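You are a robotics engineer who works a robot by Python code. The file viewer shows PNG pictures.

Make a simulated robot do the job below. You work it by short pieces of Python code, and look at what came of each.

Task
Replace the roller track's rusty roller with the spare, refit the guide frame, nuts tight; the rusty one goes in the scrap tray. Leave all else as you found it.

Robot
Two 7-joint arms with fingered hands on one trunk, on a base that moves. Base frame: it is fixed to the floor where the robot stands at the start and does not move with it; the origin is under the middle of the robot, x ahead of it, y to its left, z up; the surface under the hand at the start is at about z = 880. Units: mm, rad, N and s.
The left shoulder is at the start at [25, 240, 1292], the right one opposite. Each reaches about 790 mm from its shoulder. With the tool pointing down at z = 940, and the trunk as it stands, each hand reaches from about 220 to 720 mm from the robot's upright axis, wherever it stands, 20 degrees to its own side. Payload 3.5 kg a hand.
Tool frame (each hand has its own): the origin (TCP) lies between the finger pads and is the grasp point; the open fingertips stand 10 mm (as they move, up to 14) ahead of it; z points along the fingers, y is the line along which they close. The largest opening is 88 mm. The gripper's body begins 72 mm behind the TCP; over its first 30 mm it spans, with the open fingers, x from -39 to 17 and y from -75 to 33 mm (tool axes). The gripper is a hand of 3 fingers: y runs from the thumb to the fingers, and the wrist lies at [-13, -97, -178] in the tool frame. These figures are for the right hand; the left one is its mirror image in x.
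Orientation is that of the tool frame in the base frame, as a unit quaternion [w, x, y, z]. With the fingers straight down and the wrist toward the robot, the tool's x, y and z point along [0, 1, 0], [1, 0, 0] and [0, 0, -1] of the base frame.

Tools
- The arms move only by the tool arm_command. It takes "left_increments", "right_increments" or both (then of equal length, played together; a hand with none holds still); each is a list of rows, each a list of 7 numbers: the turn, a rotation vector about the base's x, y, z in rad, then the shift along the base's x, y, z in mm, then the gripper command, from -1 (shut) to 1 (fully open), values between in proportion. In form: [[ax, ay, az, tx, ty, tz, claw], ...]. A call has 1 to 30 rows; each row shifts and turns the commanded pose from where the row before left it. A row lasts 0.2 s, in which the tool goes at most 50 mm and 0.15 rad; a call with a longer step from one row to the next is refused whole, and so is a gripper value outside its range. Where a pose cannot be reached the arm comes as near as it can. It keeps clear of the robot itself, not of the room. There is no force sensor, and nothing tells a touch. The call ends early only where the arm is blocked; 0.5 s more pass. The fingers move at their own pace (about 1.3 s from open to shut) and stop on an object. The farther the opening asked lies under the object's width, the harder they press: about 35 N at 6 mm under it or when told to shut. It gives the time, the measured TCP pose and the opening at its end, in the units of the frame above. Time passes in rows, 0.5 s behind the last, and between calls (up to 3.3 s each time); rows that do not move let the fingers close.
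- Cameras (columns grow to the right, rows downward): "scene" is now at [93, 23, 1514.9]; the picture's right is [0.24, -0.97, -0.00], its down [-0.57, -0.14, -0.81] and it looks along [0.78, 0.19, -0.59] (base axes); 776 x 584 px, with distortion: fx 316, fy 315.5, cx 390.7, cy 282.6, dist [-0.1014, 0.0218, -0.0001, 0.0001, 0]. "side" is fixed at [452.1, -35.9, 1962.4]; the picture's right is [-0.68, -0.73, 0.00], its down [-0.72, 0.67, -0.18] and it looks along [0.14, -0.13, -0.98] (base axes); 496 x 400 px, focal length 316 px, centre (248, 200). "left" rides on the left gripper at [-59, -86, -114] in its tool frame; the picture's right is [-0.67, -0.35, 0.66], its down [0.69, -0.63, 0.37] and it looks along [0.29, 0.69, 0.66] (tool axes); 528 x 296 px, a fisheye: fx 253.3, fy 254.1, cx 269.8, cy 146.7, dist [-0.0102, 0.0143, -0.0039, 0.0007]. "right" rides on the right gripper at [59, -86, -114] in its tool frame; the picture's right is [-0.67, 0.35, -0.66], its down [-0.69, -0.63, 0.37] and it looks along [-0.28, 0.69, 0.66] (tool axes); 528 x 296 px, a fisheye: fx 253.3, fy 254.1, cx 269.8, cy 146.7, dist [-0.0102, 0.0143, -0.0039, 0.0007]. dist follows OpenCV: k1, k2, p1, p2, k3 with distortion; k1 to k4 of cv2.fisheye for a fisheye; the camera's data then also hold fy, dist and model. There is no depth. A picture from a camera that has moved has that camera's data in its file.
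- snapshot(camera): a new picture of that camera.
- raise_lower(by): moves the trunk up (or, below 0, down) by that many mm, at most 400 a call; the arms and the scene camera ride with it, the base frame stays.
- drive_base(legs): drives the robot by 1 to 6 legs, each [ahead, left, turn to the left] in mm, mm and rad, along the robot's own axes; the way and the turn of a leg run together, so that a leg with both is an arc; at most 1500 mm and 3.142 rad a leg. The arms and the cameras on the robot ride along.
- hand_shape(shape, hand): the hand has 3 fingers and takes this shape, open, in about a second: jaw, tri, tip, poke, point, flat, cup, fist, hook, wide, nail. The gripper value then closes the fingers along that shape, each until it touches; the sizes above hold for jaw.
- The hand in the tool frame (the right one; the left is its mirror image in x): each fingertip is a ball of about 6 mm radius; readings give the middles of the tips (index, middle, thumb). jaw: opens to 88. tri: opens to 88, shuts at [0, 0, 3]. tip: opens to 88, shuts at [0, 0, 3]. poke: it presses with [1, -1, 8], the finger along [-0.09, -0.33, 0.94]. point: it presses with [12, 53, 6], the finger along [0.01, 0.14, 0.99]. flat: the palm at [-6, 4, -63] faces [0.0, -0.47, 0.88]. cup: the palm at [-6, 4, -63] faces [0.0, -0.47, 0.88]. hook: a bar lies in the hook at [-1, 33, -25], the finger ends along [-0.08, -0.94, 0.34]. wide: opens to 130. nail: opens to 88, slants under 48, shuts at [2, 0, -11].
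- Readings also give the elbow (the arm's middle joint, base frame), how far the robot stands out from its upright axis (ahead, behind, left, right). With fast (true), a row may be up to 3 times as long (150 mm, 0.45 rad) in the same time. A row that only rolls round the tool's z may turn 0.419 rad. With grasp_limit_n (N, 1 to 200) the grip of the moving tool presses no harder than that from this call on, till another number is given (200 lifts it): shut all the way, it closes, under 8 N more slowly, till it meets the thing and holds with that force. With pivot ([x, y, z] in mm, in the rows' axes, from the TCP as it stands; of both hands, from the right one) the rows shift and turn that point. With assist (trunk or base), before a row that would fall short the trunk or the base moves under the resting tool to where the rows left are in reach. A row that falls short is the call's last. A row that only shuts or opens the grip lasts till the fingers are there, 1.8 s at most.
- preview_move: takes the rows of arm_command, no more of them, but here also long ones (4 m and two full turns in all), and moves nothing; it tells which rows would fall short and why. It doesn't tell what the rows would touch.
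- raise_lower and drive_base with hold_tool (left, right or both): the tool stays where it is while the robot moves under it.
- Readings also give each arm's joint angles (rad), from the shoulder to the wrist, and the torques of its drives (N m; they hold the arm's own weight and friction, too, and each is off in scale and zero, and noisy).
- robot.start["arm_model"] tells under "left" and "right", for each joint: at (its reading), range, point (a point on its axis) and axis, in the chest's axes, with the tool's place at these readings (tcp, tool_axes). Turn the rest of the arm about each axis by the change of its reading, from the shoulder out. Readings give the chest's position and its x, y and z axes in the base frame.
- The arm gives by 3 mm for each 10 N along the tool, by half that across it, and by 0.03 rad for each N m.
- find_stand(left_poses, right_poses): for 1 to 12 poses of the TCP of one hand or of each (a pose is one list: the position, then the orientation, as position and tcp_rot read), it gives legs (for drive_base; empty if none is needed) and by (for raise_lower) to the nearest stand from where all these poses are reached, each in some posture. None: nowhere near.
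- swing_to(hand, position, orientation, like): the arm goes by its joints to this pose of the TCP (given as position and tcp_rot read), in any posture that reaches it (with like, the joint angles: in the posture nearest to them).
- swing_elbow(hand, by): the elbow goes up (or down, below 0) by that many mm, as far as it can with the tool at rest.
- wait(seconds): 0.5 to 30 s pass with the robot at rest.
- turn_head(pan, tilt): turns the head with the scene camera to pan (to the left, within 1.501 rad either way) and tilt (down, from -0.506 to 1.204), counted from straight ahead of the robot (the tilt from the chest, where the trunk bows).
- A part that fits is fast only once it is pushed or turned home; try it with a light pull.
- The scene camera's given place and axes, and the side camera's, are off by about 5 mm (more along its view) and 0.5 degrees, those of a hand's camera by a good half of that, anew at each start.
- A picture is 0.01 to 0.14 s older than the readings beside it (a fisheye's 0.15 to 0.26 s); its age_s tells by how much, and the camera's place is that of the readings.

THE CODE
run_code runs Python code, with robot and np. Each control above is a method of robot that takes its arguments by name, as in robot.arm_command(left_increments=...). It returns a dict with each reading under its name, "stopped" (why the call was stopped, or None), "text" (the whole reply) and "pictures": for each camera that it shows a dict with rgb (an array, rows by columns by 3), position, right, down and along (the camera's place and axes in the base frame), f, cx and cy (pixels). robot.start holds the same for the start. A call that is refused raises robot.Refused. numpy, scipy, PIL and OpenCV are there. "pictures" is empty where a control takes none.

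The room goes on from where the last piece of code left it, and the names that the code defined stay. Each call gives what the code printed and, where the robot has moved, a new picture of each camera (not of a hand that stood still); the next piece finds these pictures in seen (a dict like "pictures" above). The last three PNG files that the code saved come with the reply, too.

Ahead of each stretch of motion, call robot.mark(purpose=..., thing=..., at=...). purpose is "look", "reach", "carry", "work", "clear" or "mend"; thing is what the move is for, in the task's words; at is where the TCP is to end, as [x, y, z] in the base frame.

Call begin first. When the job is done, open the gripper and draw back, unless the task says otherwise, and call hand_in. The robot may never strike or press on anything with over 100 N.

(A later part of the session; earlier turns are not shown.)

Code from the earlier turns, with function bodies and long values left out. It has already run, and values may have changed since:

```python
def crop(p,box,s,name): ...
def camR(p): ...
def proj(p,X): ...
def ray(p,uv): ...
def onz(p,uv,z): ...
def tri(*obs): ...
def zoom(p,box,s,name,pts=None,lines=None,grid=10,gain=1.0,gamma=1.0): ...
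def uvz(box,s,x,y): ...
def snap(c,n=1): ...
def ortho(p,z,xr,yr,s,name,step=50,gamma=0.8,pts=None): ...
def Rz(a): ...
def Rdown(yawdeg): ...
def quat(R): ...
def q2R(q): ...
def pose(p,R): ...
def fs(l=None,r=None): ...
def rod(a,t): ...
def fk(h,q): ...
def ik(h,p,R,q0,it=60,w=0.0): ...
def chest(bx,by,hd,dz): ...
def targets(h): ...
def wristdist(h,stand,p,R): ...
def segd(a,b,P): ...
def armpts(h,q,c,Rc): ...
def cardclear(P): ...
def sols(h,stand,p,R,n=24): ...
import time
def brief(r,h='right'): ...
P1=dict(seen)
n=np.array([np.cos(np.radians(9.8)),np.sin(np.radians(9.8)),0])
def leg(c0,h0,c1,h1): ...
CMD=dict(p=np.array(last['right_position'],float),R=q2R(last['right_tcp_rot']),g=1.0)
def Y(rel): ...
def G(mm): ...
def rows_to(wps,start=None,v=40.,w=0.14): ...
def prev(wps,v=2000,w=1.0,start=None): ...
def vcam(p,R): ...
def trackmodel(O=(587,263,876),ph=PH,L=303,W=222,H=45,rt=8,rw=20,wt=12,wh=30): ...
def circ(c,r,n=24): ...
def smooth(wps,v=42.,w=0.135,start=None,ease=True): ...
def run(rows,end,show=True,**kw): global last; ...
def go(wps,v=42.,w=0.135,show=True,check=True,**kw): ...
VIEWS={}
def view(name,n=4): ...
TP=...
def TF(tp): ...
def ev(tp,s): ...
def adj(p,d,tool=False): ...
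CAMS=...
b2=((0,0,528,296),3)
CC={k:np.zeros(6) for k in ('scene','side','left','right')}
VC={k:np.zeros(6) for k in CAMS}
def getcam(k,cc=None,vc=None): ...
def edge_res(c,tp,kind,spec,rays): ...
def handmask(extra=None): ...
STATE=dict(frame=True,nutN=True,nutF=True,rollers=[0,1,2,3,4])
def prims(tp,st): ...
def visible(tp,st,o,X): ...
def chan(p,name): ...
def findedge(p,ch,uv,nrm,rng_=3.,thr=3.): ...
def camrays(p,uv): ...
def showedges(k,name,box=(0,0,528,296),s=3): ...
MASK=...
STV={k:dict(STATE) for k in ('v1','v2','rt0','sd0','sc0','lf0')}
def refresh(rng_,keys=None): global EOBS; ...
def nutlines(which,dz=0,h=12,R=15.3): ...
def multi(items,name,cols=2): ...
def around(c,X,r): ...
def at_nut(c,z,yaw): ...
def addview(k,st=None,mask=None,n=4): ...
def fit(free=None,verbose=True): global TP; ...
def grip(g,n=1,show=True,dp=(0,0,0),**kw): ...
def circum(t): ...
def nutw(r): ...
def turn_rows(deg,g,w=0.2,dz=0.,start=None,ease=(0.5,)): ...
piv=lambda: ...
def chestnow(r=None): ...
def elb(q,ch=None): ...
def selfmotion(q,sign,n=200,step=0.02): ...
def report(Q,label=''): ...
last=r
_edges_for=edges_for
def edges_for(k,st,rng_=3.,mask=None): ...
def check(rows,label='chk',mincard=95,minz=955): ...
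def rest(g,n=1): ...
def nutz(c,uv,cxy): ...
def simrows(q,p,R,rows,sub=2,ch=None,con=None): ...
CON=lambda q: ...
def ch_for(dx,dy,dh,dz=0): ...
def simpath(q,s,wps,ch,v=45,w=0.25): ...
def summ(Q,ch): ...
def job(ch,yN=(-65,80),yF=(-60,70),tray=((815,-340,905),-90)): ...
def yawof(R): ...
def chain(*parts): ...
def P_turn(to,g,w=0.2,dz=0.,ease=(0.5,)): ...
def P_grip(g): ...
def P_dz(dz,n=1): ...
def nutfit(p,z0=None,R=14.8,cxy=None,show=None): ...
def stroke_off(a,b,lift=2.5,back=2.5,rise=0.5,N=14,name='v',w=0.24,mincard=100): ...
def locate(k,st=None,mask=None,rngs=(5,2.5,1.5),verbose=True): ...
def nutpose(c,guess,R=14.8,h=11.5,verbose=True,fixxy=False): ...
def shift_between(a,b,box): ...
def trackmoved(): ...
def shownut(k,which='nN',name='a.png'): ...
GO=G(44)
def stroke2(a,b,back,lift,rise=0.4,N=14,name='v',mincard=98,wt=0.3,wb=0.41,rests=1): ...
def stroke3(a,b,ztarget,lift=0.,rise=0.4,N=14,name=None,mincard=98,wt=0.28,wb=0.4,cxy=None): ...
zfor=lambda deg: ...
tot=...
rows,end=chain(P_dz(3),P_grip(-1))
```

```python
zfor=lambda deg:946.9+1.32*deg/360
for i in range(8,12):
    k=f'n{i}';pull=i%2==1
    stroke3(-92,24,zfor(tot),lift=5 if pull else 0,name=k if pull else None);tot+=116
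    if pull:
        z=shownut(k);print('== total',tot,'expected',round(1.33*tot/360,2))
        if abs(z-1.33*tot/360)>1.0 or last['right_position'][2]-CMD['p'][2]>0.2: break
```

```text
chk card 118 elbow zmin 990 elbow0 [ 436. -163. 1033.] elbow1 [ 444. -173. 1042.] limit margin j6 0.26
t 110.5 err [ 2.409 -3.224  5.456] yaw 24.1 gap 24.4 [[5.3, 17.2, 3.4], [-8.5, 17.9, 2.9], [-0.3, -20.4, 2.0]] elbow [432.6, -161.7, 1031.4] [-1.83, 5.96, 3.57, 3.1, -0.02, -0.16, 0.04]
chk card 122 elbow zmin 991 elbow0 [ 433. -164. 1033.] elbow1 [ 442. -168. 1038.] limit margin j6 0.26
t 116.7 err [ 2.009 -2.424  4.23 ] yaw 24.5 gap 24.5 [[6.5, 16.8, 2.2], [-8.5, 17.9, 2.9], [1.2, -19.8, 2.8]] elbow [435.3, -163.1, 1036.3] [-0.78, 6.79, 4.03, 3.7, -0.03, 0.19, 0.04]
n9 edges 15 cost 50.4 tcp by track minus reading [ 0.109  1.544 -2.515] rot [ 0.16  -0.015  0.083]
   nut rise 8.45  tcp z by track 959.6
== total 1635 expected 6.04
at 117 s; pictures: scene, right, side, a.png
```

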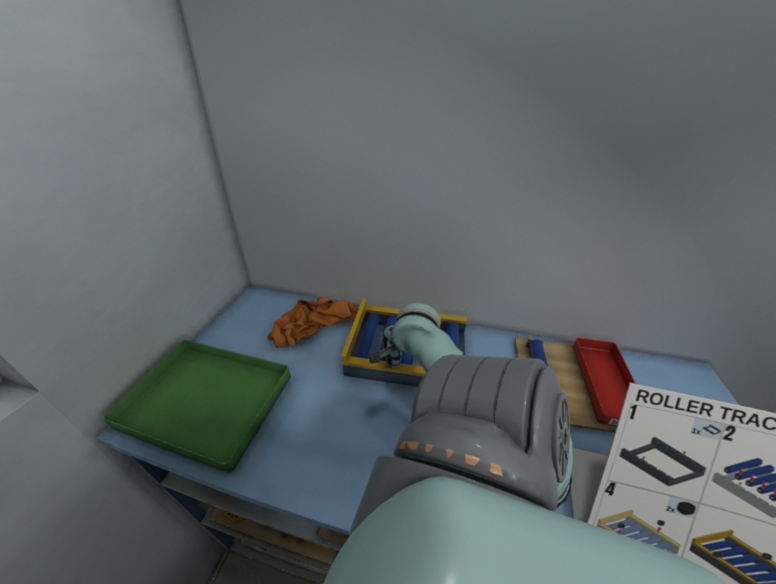

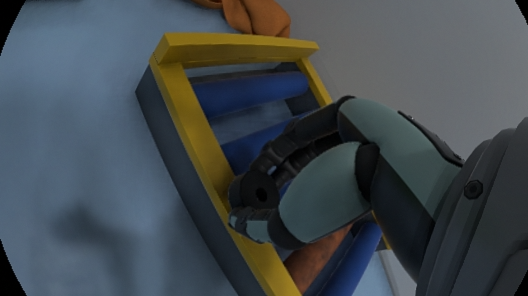

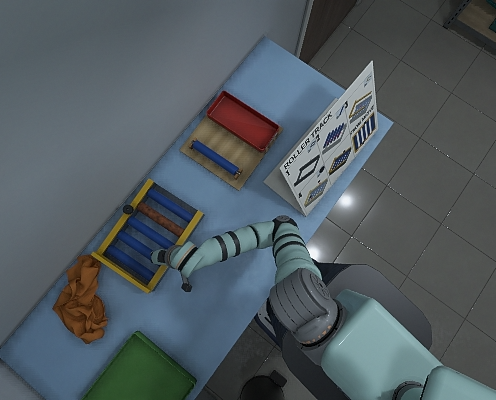

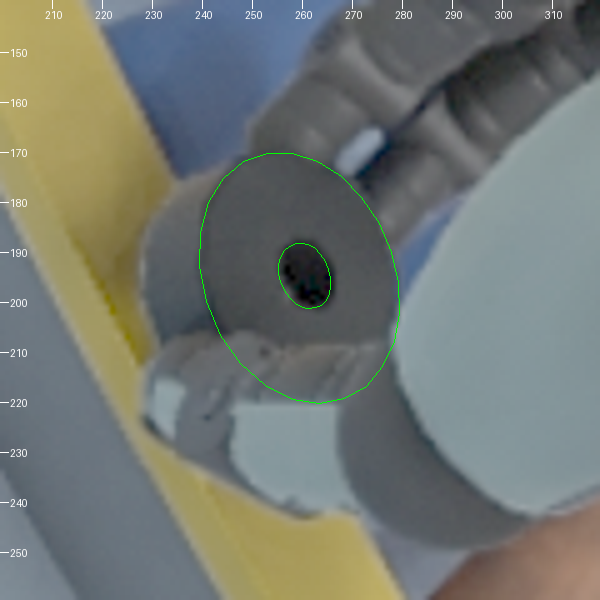

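```python
robot.mark(purpose='carry',thing='near nut',at=[622,148,985])
rows,end=chain(P_dz(8,2),P_dz(14,2),P_grip(-1),P_grip(-1));r=run(rows,end)
p=view('n_up');c=locate('n_up')
zoom(c,(170,140,310,270),7,'a.png',gamma=0.4,lines=[[ev(TP,'(nNu,nNv,H+rt)'),ev(TP,'(nNu,nNv,H+rt+14)')]])
def cur(): return np.array(last['right_joint angles']),dict(p=np.array(last['right_position']),R=q2R(last['right_tcp_rot']),g=0)
def simjob(segs,q=None,s=None,ch=None):
    ch=ch or chestnow()
    if q is None:q,s=cur()
    for nme,w_ in segs:
        Q,s=simpath(q,s,w_,ch,w=0.15);q=Q[-1];print('  ',nme,summ(Q,ch),'end elbow',elb(q,ch)[3].round(),q.round(2))
    return q,s
Fp=(830,142,950);cyc=lambda P,a,b:[(P,Y((a+b)/2),0),(P,Y(b),0),(P,Y((a+b)/2),0),(P,Y(a),0)]
for spot,yw in (((715,-80),-50),((715,-80),-80),((625,345),10),((625,345),40)):
    print(spot,yw)
    simjob([('park',[((*spot,980),Y(yw),0),((*spot,897),None,0),((*spot,975),None,0)]),('toF',[((830,142,980),Y(-60),0),(Fp,None,0)]),('nF',cyc(Fp,-60,70)*3)])
```

```text
t 118.2 stopped None pos [621.2, 149.4, 984.7] gap 24.5
 yaw(rel) 24.36 z axis [ 0.003  0.001 -1.   ] elbow [444.6, -159.0, 1038.0]
 q [-0.415, 0.382, 0.747, 2.269, 0.944, -1.841, 1.044] tau [-0.75, 7.09, 3.63, 3.0, -0.05, 0.16, 0.03]
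 tips [[6.5, 16.8, 2.2], [-8.5, 17.9, 2.9], [1.2, -19.8, 2.8]] base [76.6, -73.0, 1.604] chest [78.8, -94.8, 1289.9]
 cmd [619.091 150.724 979.87 ] err [ 2.109 -1.324  4.83 ] [ 0.053 -0.153  0.364]
n_up edges 16 cost 50.9 tcp by track minus reading [0.271 1.761 0.632] rot [ 0.199 -0.091  0.047]
(715, -80) -50
   park card 125 z 1019 j4 0.21 end elbow [ 407. -161. 1021.] [-0.37  0.21  1.24  2.1   0.73 -2.27  1.77]
   toF card 162 z 1019 j6 0.50 end elbow [ 532.   23. 1086.] [ 0.18  0.73  0.86  1.14  0.41 -2.13  2.11]
   nF card 124 z 1078 j7 0.43 end elbow [ 598.  -36. 1173.] [-0.1   1.16  0.19  1.12  1.24 -2.03  2.57]
(715, -80) -80
   park card 130 z 1000 j4 0.21 end elbow [ 424.  -58. 1006.] [-0.03  0.26  1.4   1.96  0.48 -2.59  2.1 ]
   toF card 238 z 1012 j6 0.29 end elbow [ 532.   22. 1087.] [ 0.18  0.74  0.85  1.14  0.42 -2.13  2.11]
   nF card 124 z 1079 j7 0.43 end elbow [ 599.  -36. 1176.] [-0.1   1.17  0.17  1.12  1.26 -2.02  2.57]
(625, 345) 10
   park card 163 z 1024 j4 0.32 end elbow [ 466.   38. 1040.] [ 0.2   0.49  0.43  1.72  0.58 -1.98  1.41]
   toF card 297 z 1037 j6 0.67 end elbow [ 522.   37. 1082.] [ 0.24  0.69  0.95  1.14  0.28 -2.09  2.02]
   nF card 123 z 1068 j7 0.52 end elbow [ 581.  -28. 1139.] [-0.04  1.02  0.4   1.12  1.04 -2.13  2.48]
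(625, 345) 40
   park card 153 z 1035 j4 0.32 end elbow [ 500.   -0. 1052.] [ 0.07  0.61  0.46  1.73  0.86 -1.68  0.86]
   toF card 265 z 1040 j6 0.70 end elbow [ 519.   42. 1081.] [ 0.25  0.68  0.97  1.14  0.23 -2.07  1.99]
   nF card 124 z 1065 j7 0.56 end elbow [ 574.  -23. 1128.] [-0.02  0.97  0.47  1.12  0.95 -2.15  2.44]
at 118 s; pictures: scene, right, side, a.png
```

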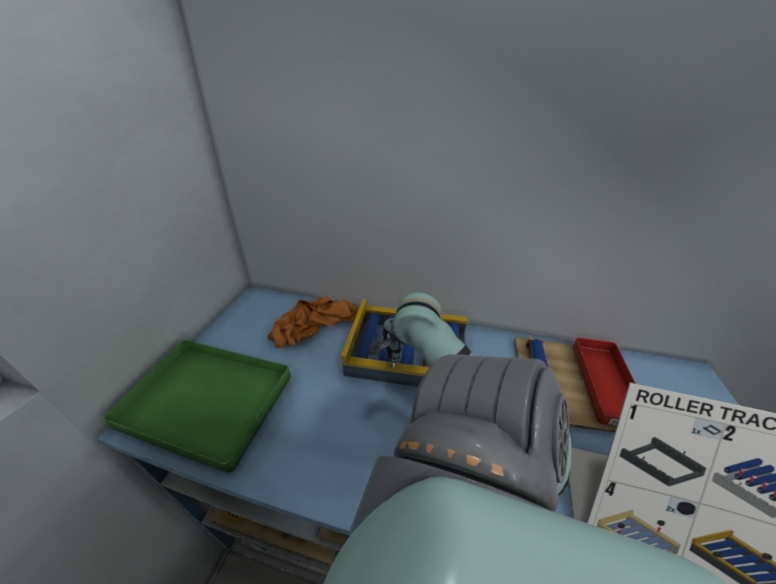

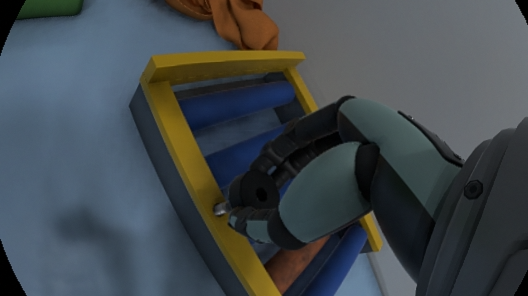

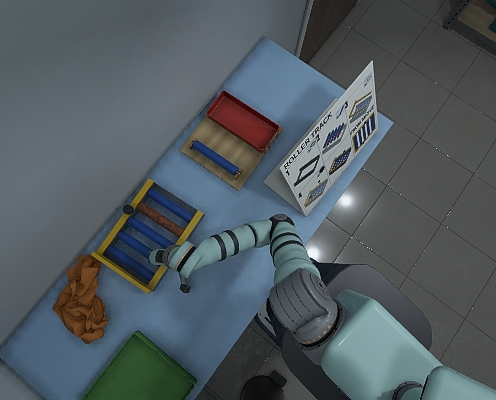

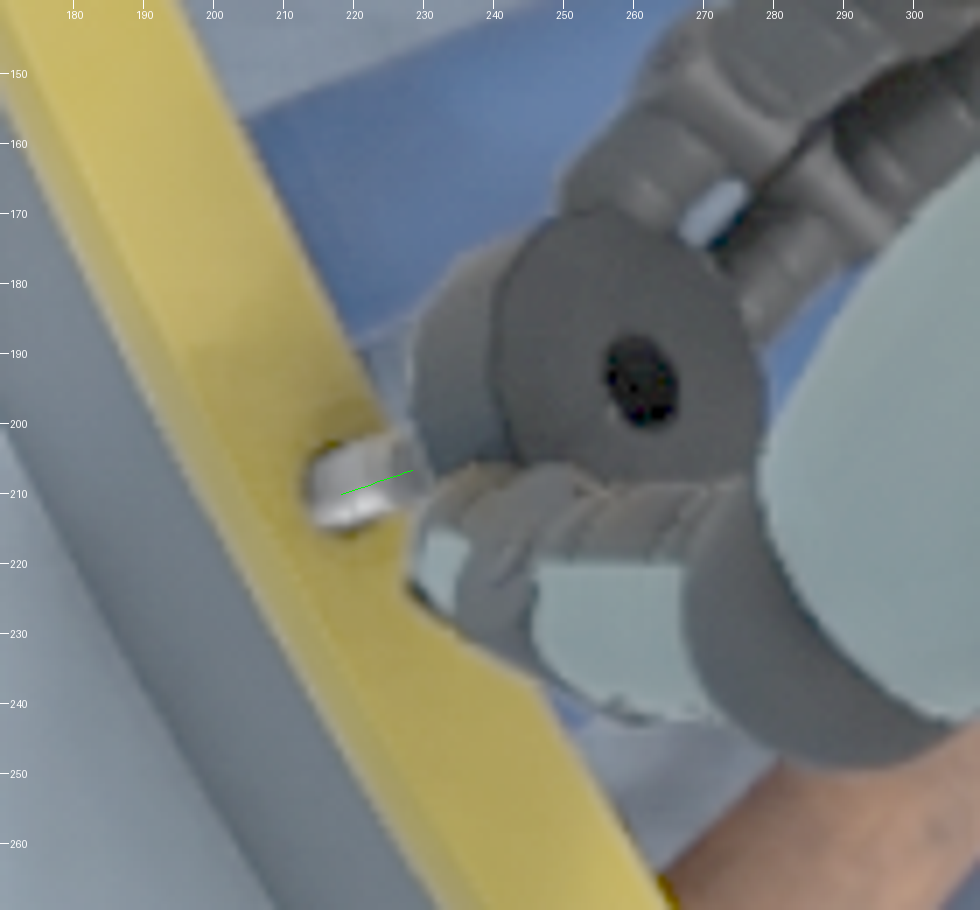

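```python
def useview(k,st=None,mask=None):
    CAMS[k]=(VIEWS[k],'right');VC[k]=np.zeros(6);STV[k]=dict(st or STATE);MASK[k]=handmask([(215,160),(290,160),(290,245),(215,245)]) if mask is None else mask
STATE['nutN']=False
useview('n_up',mask=handmask([(205,160),(290,160),(290,245),(205,245)]))
for k in ('v6','v9','n3b'): useview(k,dict(STATE,nutN=True))
def edges_for(k,st,rng_=3.,mask=None):
    return [e for e in _edges_for(k,st,rng_,mask) if not (e[1]=='line' and e[2][0].startswith('(wt,') and k in('v1','v2','v3','v4','v6'))]
t0=time.time()
for rg in (4,2):
    refresh(rg);fit(verbose=rg==2)
print(time.time()-t0);print({k:VC[k].round(2) for k in VC if CAMS[k][1]=='right'})
showedges('n_up','a.png')
```

```text
cost 848.7 3620
{'ox': (583.98, 0.5), 'oy': (263.07, 0.4), 'oz': (884.49, 0.7), 'ph': (14.08, 0.2), 'L': (300.27, 0.5), 'W': (220.15, 0.4), 'H': (41.05, 0.2), 'rt': (9.02, 0.1), 'rw': (20.11, 0.1), 'wt': (11.42, 0.1), 'wh': (31.01, 0.1), 'nNu': (121.63, 0.7), 'nNv': (9.99, 0.2), 'nFu': (177.71, 0.9), 'nFv': (209.81, 1.4), 'nz': (67.75, 0.8), 'nR': (16.0, 30.0), 'r0': (38.08, 0.1), 'rp': (56.44, 0.1), 'rz': (27.79, 0.3), 'rr': (15.69, 0.0)}
{'scene': array([ 0.007,  0.751,  2.942,  0.017,  0.097, -0.004]), 'side': array([-2.454, -0.528, -7.177,  0.293, -0.426, -0.422]), 'left': array([-2.752,  0.113,  3.681, -0.097,  0.109,  0.124]), 'right': array([ 0.521,  1.676,  4.443,  0.087, -0.229,  0.023])}
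nutN [623.268 147.528 952.242] nutF [830.723 141.751 952.242]
152.91798782348633
{'rt0': array([-0.21, -0.47,  5.98, -0.11, -0.01, -0.05]), 'v1': array([ 2.48, -0.33, -0.75,  0.17,  0.45, -0.1 ]), 'v2': array([ 0.79, -0.52,  0.07,  0.02,  0.25,  0.04]), 'v3': array([ 0.1 ,  0.47,  0.47, -0.03, -0.12,  0.06]), 'v4': array([-0.11,  0.12,  0.11, -0.11, -0.02,  0.06]), 'v5': array([-0.39,  0.77, -1.57, -0.03,  0.27, -0.12]), 'n_up': array([-0.05, -0.53, -0.14,  0.05, -0.06,  0.02]), 'v6': array([-0.02,  0.11,  0.5 , -0.01,  0.09,  0.1 ]), 'v9': array([-0.18, -0.76,  0.07,  0.2 , -0.07, -0.07]), 'n3b': array([ 0.37, -1.31, -0.22, -0.06,  0.02, -0.04])}
at 118 s; pictures: a.png
```

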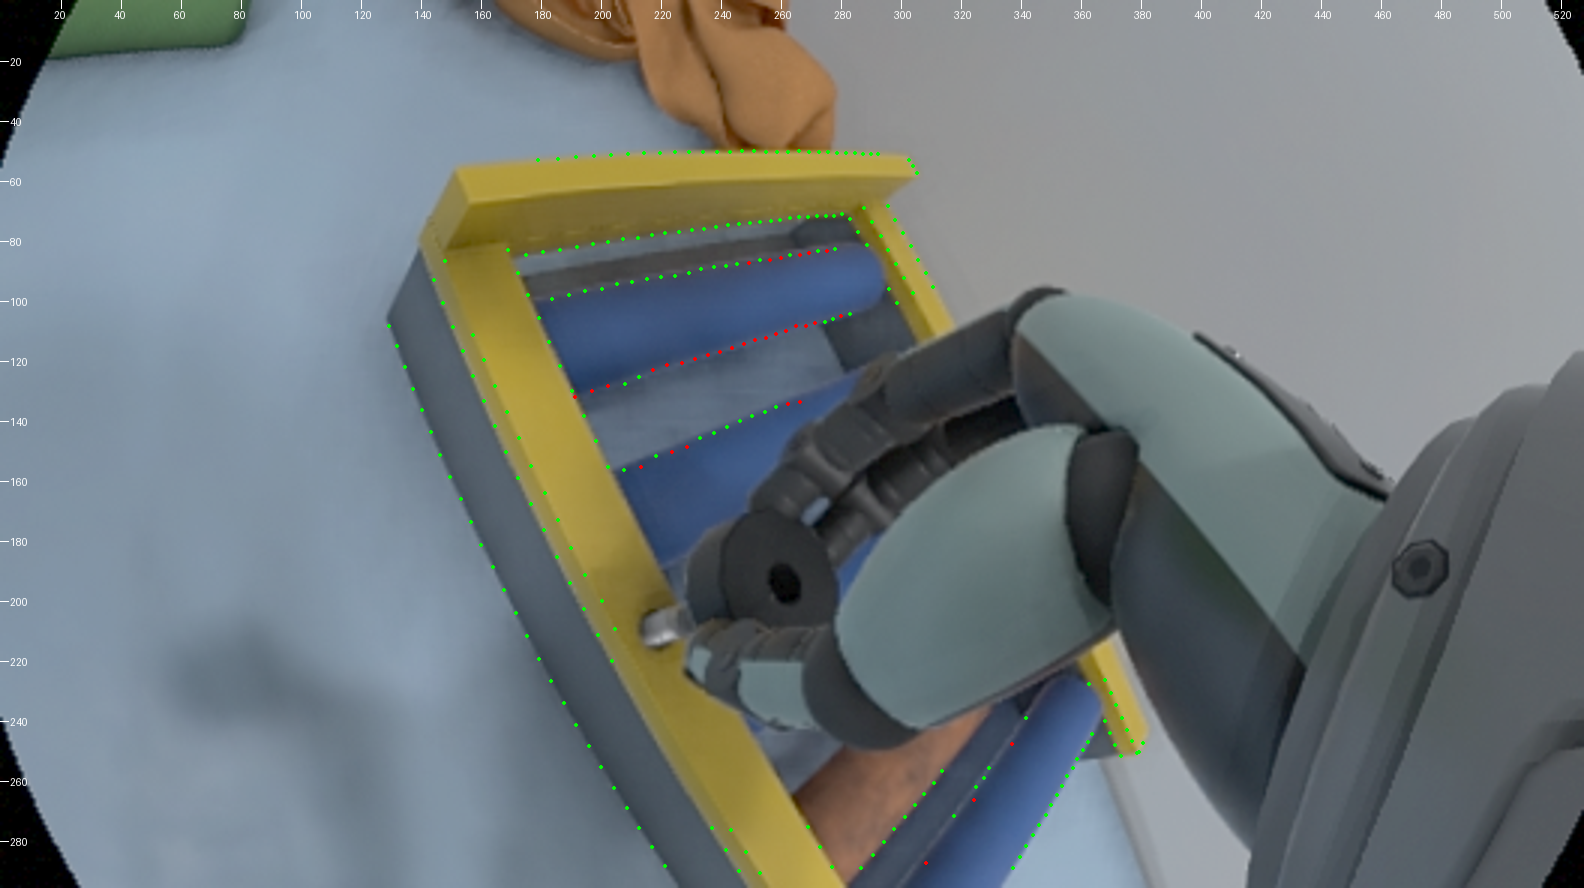

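```python
def anchor(k=1.0,rot=False):
    e=np.array(last['right_position'])-CMD['p'];CMD['p']=CMD['p']+k*e
    if rot: CMD['R']=q2R(last['right_tcp_rot'])
    return e
def move(wps,v=42.,w=0.135,tail=None,rests=0,mincard=100,minz=955,show=True,**kw):
    rows,end=smooth(wps,v,w)
    if tail:
        r2,end=rows_to(tail,start=end);rows+=r2
    rows+=rest(end['g'],rests)
    check(rows,mincard=mincard,minz=minz)
    o=robot.preview_move(right_increments=rows)
    if 'every row is in reach' not in o['text']: print(o['text']);raise RuntimeError('not in reach')
    return run(rows,end,show,**kw)
anchor();CMD['p'][1]-=0.3;OFF=np.zeros(3)
PN=np.array([602,336.]);PF=np.array([674,352.])
robot.mark(purpose='carry',thing='near nut',at=[602,336,899])
r=move([((608,270,990),Y(15),None),((603,330,965),Y(10),None),((*PN,908),None,None)],tail=[((*PN,899),None,None,4.5)],rests=1)
p=view('n_down');zoom(adj(p,CC['right']),(170,120,330,270),6,'a.png',gamma=0.5)
```

```text
chk card 150 elbow zmin 1021 elbow0 [ 453. -133. 1031.] elbow1 [ 457.    6. 1026.] limit margin j4 0.27
t 120.3 stopped None pos [602.5, 336.2, 898.9] gap 23.6
 yaw(rel) 10.04 z axis [ 0.  0. -1.] elbow [459.2, 5.6, 1029.2]
 q [0.091, 0.463, 0.302, 1.653, 0.452, -1.745, 1.463] tau [5.81, 7.14, 3.2, 4.45, -0.27, 0.17, 0.02]
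 tips [[6.5, 16.8, 2.2], [-8.5, 17.9, 2.9], [0.1, -19.0, 2.3]] base [76.6, -73.0, 1.604] chest [78.7, -93.1, 1290.1]
 cmd [602. 336. 899.] err [ 0.5  0.2 -0.1] [0.    0.    0.037]
at 120 s; pictures: scene, right, side, a.png
```

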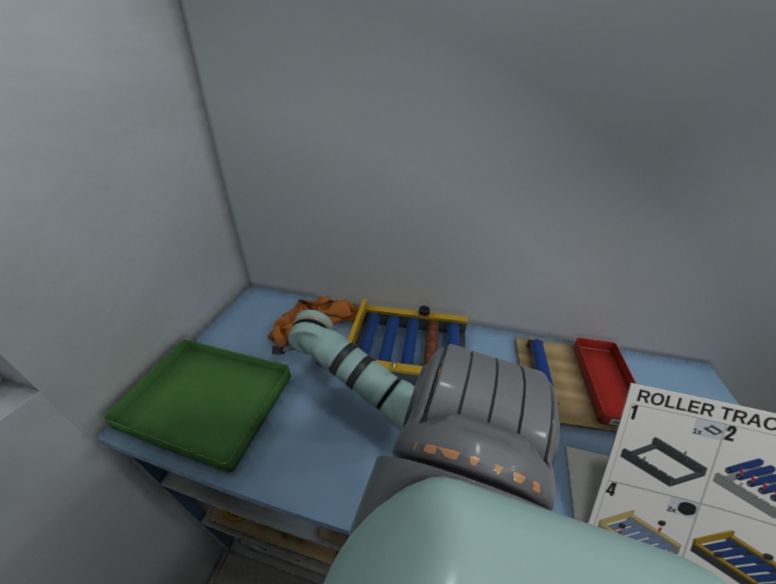

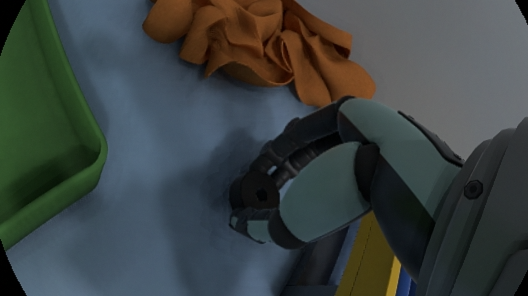

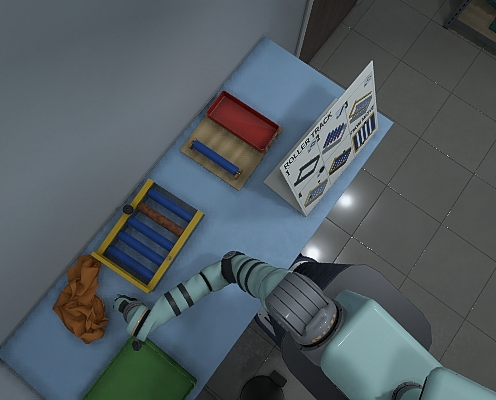

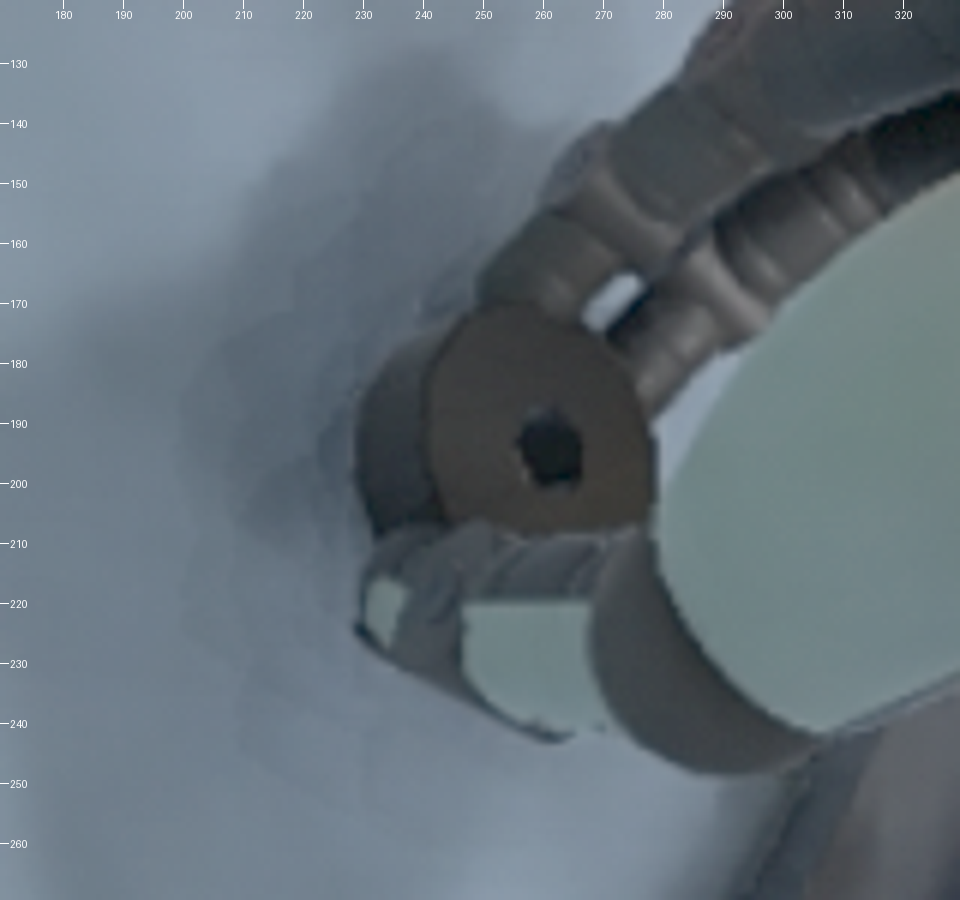

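```python
rows,end=chain(P_dz(-2),P_grip(-1));r=run(rows,end);p1=view('n_down2')
robot.mark(purpose='clear',thing='near nut',at=[602,336,897])
rows,end=chain(P_grip(G(46)));r=run(rows,end);p=view('n_rel')
multi([(adj(q,CC['right']),(215,155,295,235),8,dict(gamma=0.5)) for q in (VIEWS['n_down'],p1,p)],'a.png',3)
```

```text
t 121.0 stopped None pos [603.4, 335.1, 895.0] gap 23.6
 yaw(rel) 10.04 z axis [ 0.  0. -1.] elbow [459.2, 5.6, 1029.2]
 q [0.089, 0.463, 0.298, 1.649, 0.449, -1.737, 1.461] tau [5.45, 6.82, 3.0, 3.68, -0.15, 0.08, 0.0]
 tips [[6.5, 16.8, 2.2], [-8.5, 17.9, 2.9], [0.1, -19.0, 2.3]] base [76.6, -73.0, 1.604] chest [78.6, -93.4, 1290.1]
 cmd [602. 336. 897.] err [ 1.4 -0.9 -2. ] [0.    0.    0.037]
t 122.4 stopped None pos [603.4, 335.1, 894.6] gap 45.5
 yaw(rel) 10.04 z axis [-0.001  0.003 -1.   ] elbow [459.2, 5.6, 1029.2]
 q [0.089, 0.463, 0.298, 1.648, 0.449, -1.737, 1.461] tau [6.36, 7.48, 3.16, 4.03, -0.22, 0.14, -0.01]
 tips [[5.5, 27.9, 2.9], [-10.6, 29.3, 4.5], [-0.5, -30.4, 2.7]] base [76.6, -73.0, 1.604] chest [78.7, -93.4, 1290.1]
 cmd [602. 336. 897.] err [ 1.4 -0.9 -2.4] [0.158 0.034 0.037]
at 122 s; pictures: scene, right, side, t.png, a.png
```

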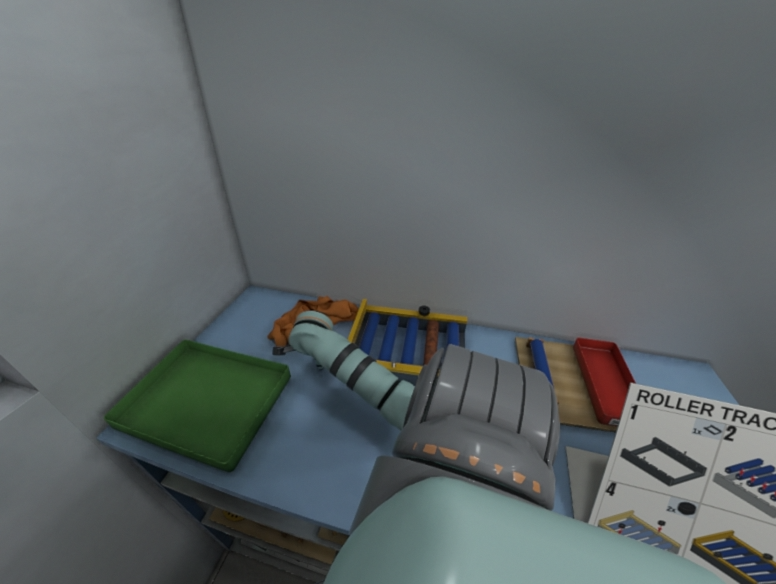

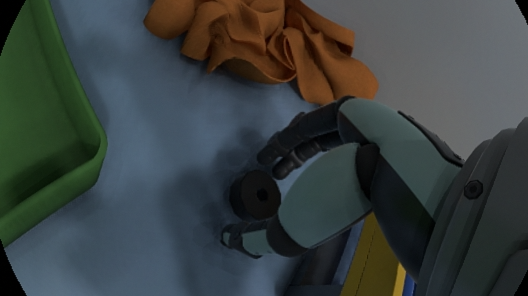

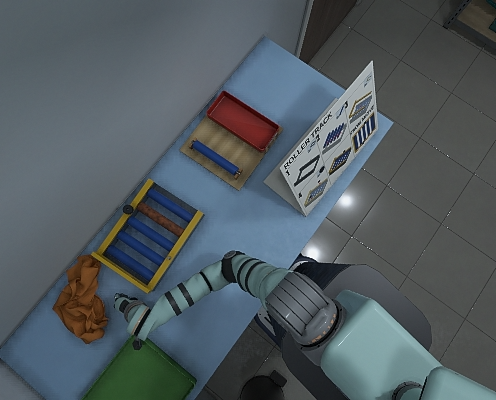

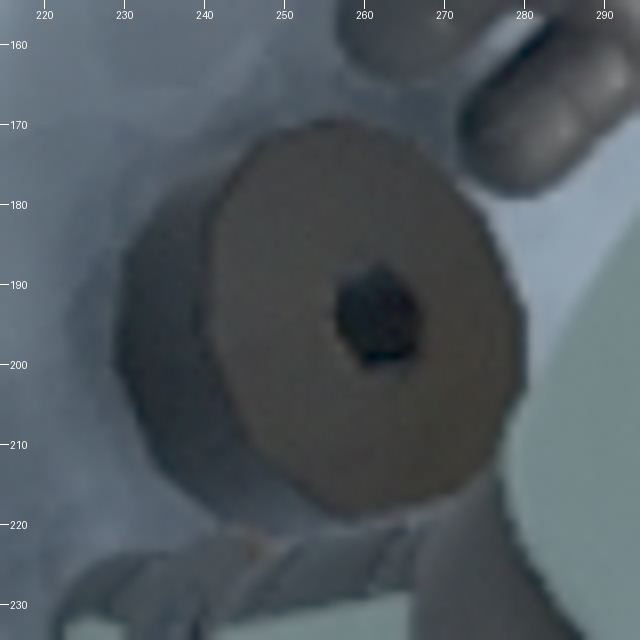

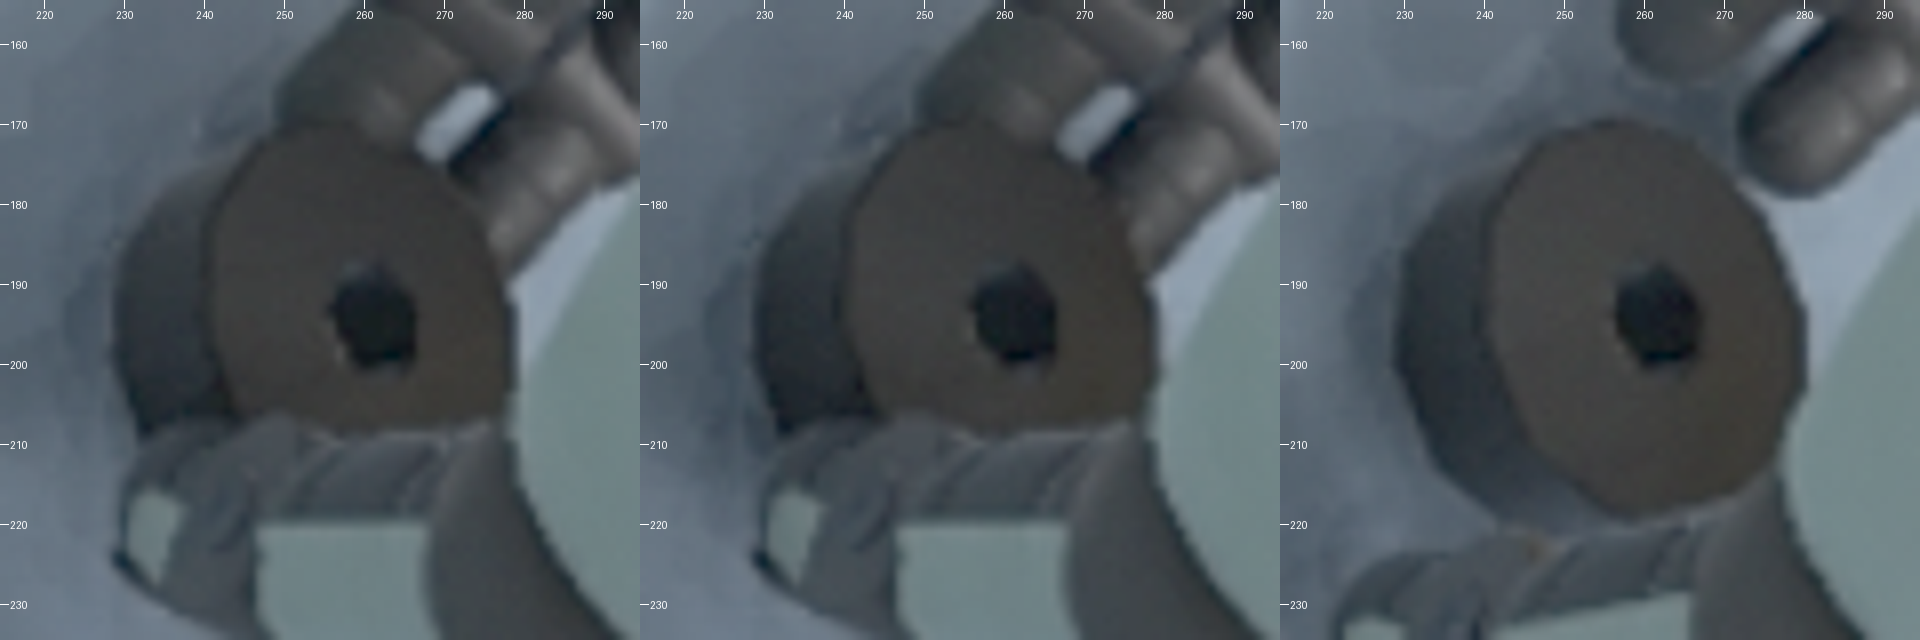

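```python
anchor(0.6)
NUTN=dict(p=np.array([603.0,335.5,895.4]),yaw=10)
c=getcam('v3');print('wall foot',[round(float(n@onz(c,uvz(*b2,*u),881)),1) for u in ((850,45),(950,72),(1030,102))])
c=getcam('v5');print('wall foot',[round(float(n@onz(c,uvz(*b2,*u),881)),1) for u in ((1122,330),(1122,262))], 'far nut',n@ev(TP,'(nFu,nFv,0)'))
Fp=(830,142,950)
for a,b in ((-62,70),(-65,55)):
    print(a,b)
    simjob([('toF',[((603,335,985),None,0),((830,142,985),Y(a),0),(Fp,None,0)])]+[('nF',cyc(Fp,a,b)*3)]*4)
```

```text
wall foot [908.2, 919.6, 925.6]
wall foot [896.8, 906.8] far nut 842.7283844171569
-62 70
   toF card 289 z 1027 j6 0.60 end elbow [ 523.   42. 1084.] [ 0.25  0.69  0.95  1.13  0.28 -2.12  2.05]
   nF card 124 z 1069 j7 0.47 end elbow [ 583.  -25. 1143.] [-0.04  1.03  0.39  1.11  1.08 -2.16  2.53]
   nF card 135 z 1146 j1 0.27 end elbow [ 613.   26. 1305.] [ 0.57  1.66 -1.42  1.14  1.87 -1.36  2.6 ]
   nF card 197 z 1242 j7 0.02 end elbow [ 614.   22. 1302.] [ 0.51  1.66 -1.33  1.14  1.86 -1.39  2.61]
   nF card 197 z 1243 j7 0.02 end elbow [ 614.   22. 1302.] [ 0.51  1.66 -1.33  1.14  1.86 -1.39  2.61]
-65 55
   toF card 289 z 1027 j6 0.58 end elbow [ 524.   49. 1088.] [ 0.28  0.7   0.96  1.1   0.26 -2.14  2.1 ]
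   nF card 124 z 1069 j7 0.50 end elbow [ 570.   -9. 1126.] [ 0.04  0.95  0.51  1.08  0.94 -2.23  2.51]
   nF card 128 z 1126 j1 0.28 end elbow [ 615.  -18. 1236.] [-0.03  1.42 -0.3   1.08  1.59 -1.82  2.7 ]
   nF card 149 z 1158 j7 -7.56 end elbow [ 580.   -4. 1204.] [ 3.19  2.6  -3.1   0.88 -3.17  1.89  4.46]
   nF card 149 z 1158 j7 -1.46 end elbow [ 580.   -4. 1204.] [ 3.19  2.6  -3.1   0.88 -3.17  1.89  4.46]
at 122 s; pictures: none, as the robot has not moved
```

```python
cF=ev(TP,'(nFu,nFv,0)')[:2];cN=np.array([623.3,147.2])
robot.mark(purpose='reach',thing='far nut',at=[float(cF[0]),float(cF[1]),972])
r=move([((603,335,930),None,None),((625,325,982),Y(3),None),((790,180,990),Y(-50),None),(at_nut(cF,972,-62),Y(-62),None)],rests=1)
p=view('f0');c=locate('f0')
sF=ev(TP,'(nFu,nFv,nz)');X=nutpose(c,sF,R=15.3,fixxy=True);print(X-sF)
zoom(c,(170,120,330,270),6,'a.png',gamma=0.5,lines=nutlines('nF'))
```

```text
chk card 288 elbow zmin 1027 elbow0 [ 458.   11. 1027.] elbow1 [ 526.   47. 1090.] limit margin j6 0.59
t 125.4 stopped None pos [834.4, 144.3, 972.4] gap 46.0
 yaw(rel) -61.38 z axis [ 0.001 -0.002 -1.   ] elbow [524.9, 49.5, 1090.6]
 q [0.281, 0.71, 0.977, 1.15, 0.267, -2.159, 2.021] tau [4.84, 12.68, 1.05, 4.54, -0.32, 0.04, -0.01]
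 tips [[5.0, 30.1, 2.7], [-8.8, 29.0, 4.2], [-0.5, -30.4, 2.7]] base [76.6, -73.0, 1.604] chest [80.6, -93.0, 1291.0]
 cmd [833.05  143.057 972.   ] err [1.35  1.243 0.4  ] [-0.107 -0.041  0.622]
f0 edges 8 cost 12.4 tcp by track minus reading [ 0.467 -1.473 -1.339] rot [-0.024  0.04  -0.216]
[0.    0.    0.635]
at 125 s; pictures: scene, right, side, a.png
```

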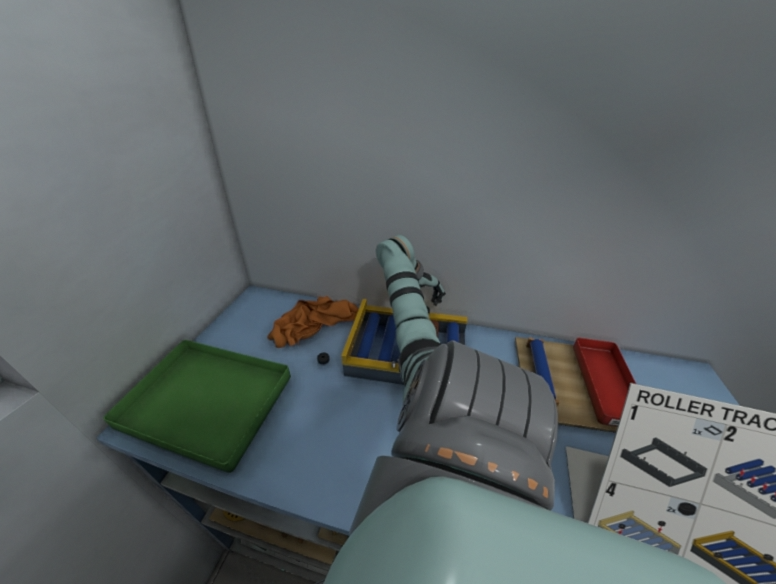

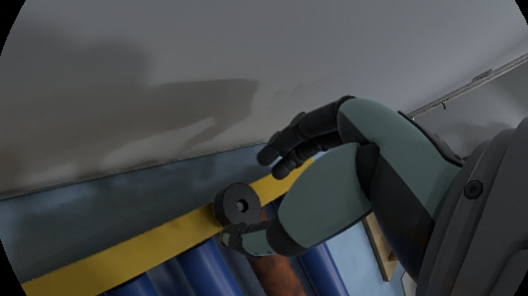

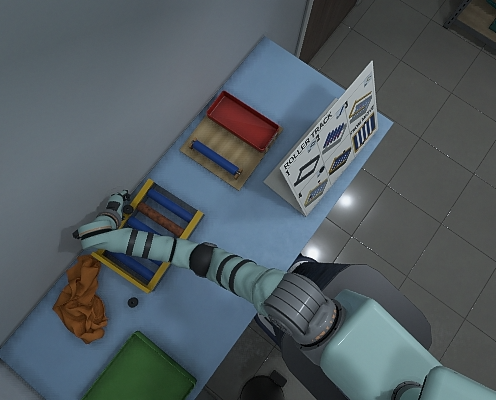

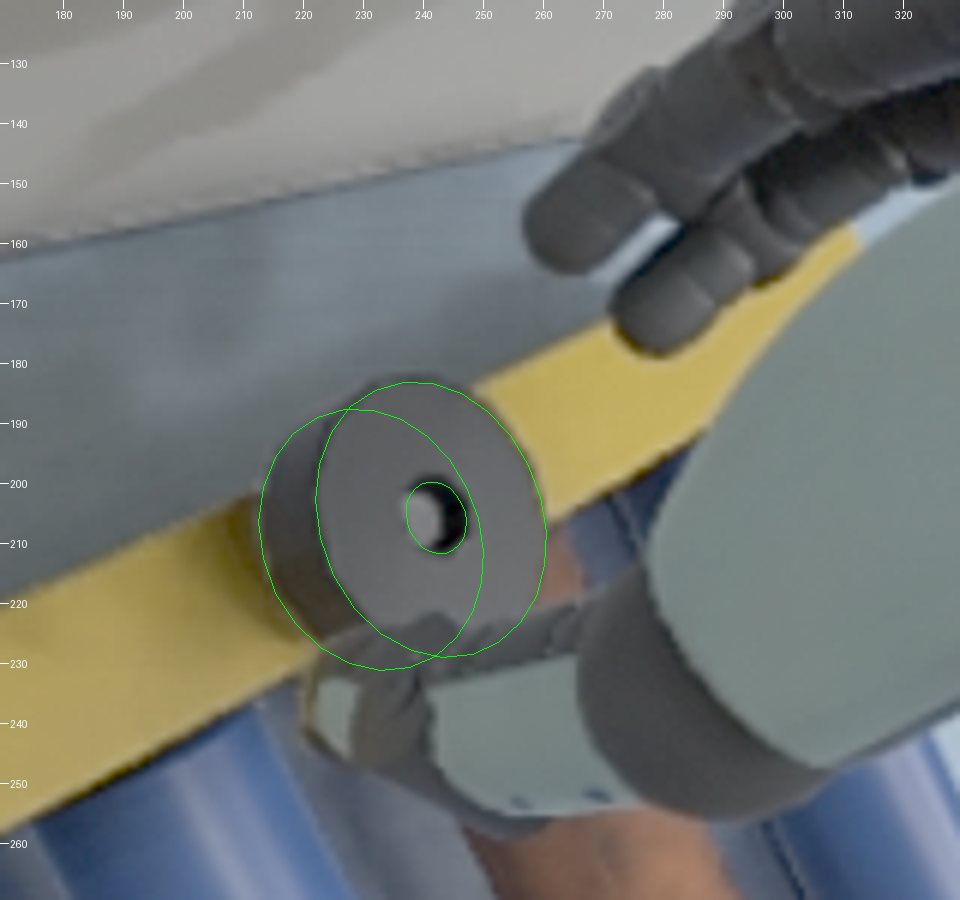

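```python
print('wall foot',[round(float(n@onz(c,u,881)),1) for u in ((20,197),(100,178),(170,162.5),(260,144))])
def true_anchor(c,k=1.0):
    e=c['tcp_t']-CMD['p'];CMD['p']=CMD['p']+k*e;return e
print(true_anchor(c,0.8))
r=move([(at_nut(cF,948.3,-62),None,GO)],v=12,rests=1)
p=view('f1');c=locate('f1');print('nut top in tool',p['R'].T@(sF-c['tcp_t']))
zoom(c,(200,140,320,260),5,'a.png',gamma=0.5,lines=nutlines('nF'))
```

```text
wall foot [897.9, 898.5, 898.5, 897.5]
[ 1.817 -0.23  -0.939]
chk card 302 elbow zmin 1086 elbow0 [ 527.   48. 1089.] elbow1 [ 525.   45. 1086.] limit margin j6 0.72
t 127.0 stopped None pos [832.3, 144.1, 948.8] gap 44.6
 yaw(rel) -61.38 z axis [ 0.  0. -1.] elbow [521.8, 45.1, 1085.3]
 q [0.26, 0.693, 0.955, 1.114, 0.251, -2.087, 2.03] tau [4.81, 12.6, 1.65, 4.44, -0.23, -0.14, -0.01]
 tips [[5.6, 27.6, 3.0], [-8.8, 27.6, 4.5], [0.2, -29.3, 2.7]] base [76.6, -73.0, 1.604] chest [80.8, -93.1, 1291.0]
 cmd [833.05  143.057 948.3  ] err [-0.75   1.043  0.5  ] [0.    0.    0.622]
f1 edges 8 cost 19.3 tcp by track minus reading [ 0.909 -1.505 -1.281] rot [-0.422 -0.26  -0.082]
nut top in tool [-2.396 -1.075 -4.723]
at 127 s; pictures: scene, right, side, a.png
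```

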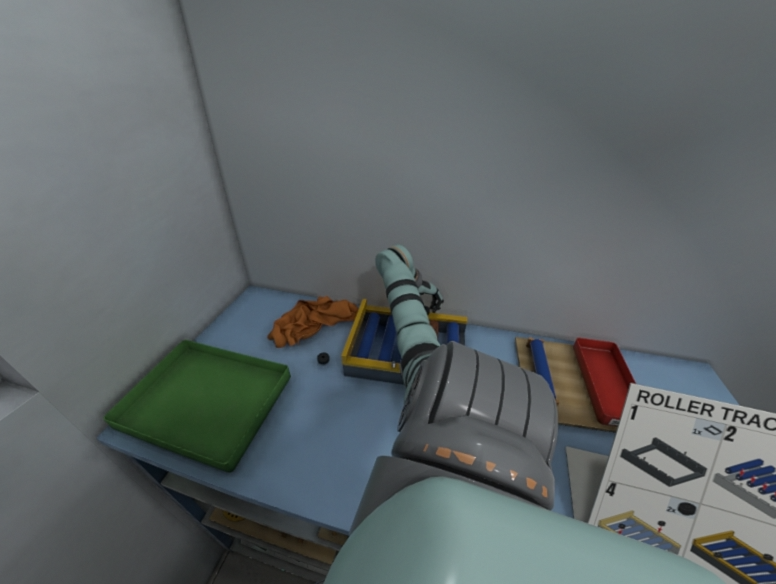

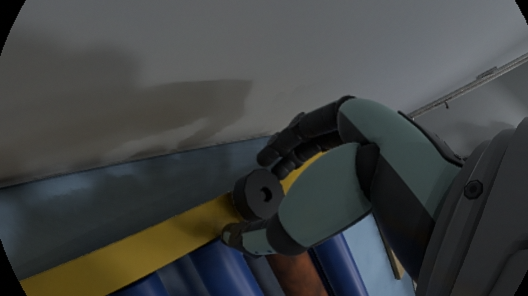

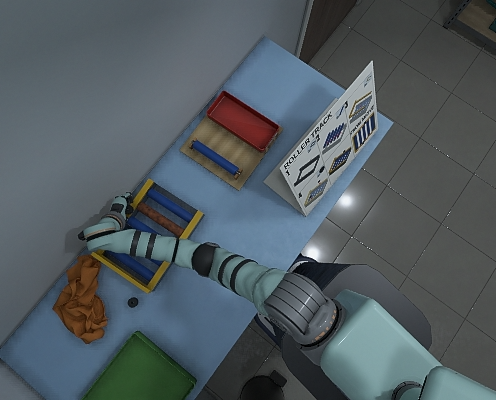

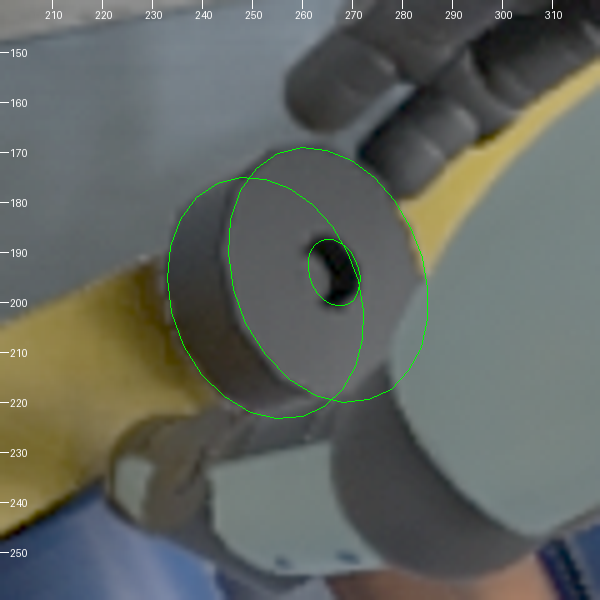

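```python
c0=adj(VIEWS['f1'],CC['right']);pp=VIEWS['f1']
def tool_on_x(uv,x):
    d=pp['R'].T@ray(c0,uv);o=pp['R'].T@(c0['position']-pp['tcp']);return o+d*(x-o[0])/d[0]
zoom(c0,(245,80,375,190),8,'a.png',gamma=0.5)
for u in ((262,150),(272,139),(277,131),(290,120),(300,111),(320,106),(340,97),(352,96)): print(u,tool_on_x(u,8).round(),tool_on_x(u,12).round())
```

```text
(262, 150) [ 8. 36.  9.] [12. 26. -1.]
(272, 139) [ 8. 44.  3.] [12. 34. -6.]
(277, 131) [ 8. 53.  2.] [12. 42. -7.]
(290, 120) [ 8. 59. -9.] [ 12.  48. -17.]
(300, 111) [  8.  65. -17.] [ 12.  53. -24.]
(320, 106) [  8.  52. -39.] [ 12.  41. -45.]
(340, 97) [  8.  48. -55.] [ 12.  37. -60.]
(352, 96) [  8.  40. -65.] [ 12.  30. -69.]
at 127 s; pictures: a.png
```

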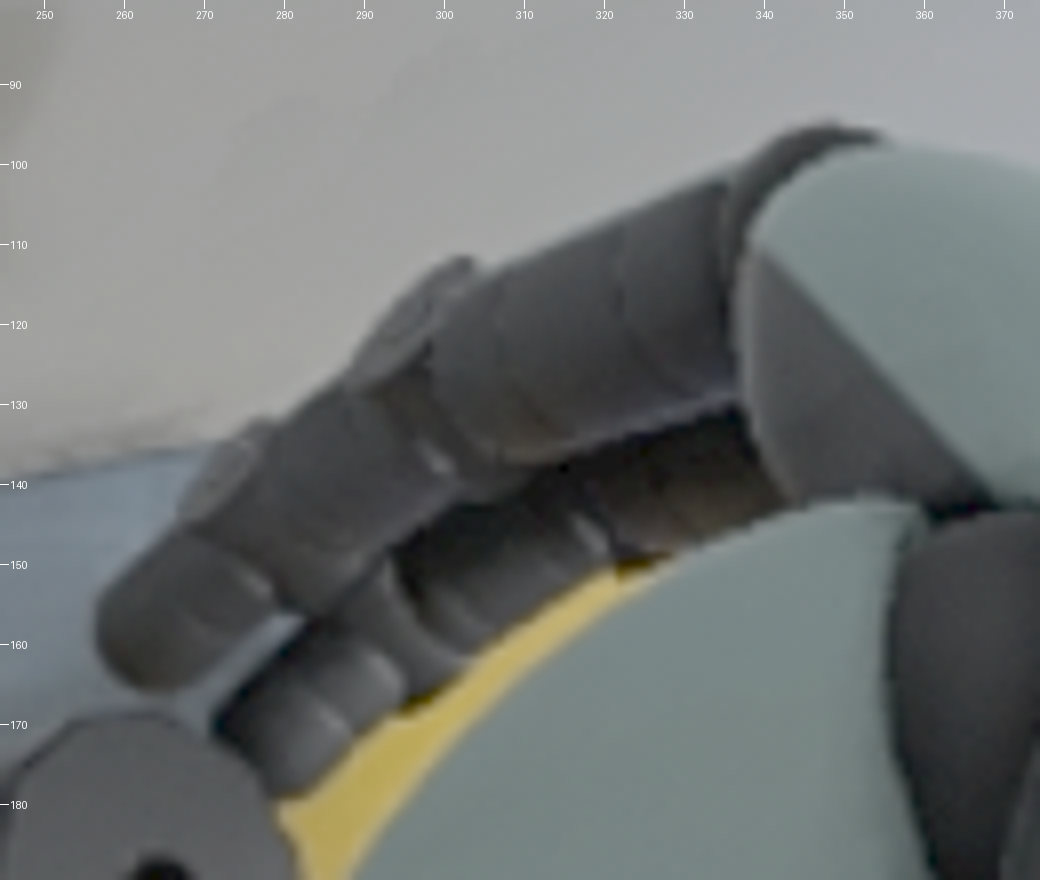

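```python
multi([(getcam('sc2'),(225,255,285,305),8,dict(gamma=0.6)),(getcam('v5'),(345,55,405,105),8,dict(gamma=0.6)),(adj(P1['right'],CC['right']),(270,0,330,50),8,dict(gamma=0.6)),(c0,(0,150,120,250),4,dict(gamma=0.6,grid=20))],'a.png')
```

```text
at 127 s; pictures: t.png, a.png
```

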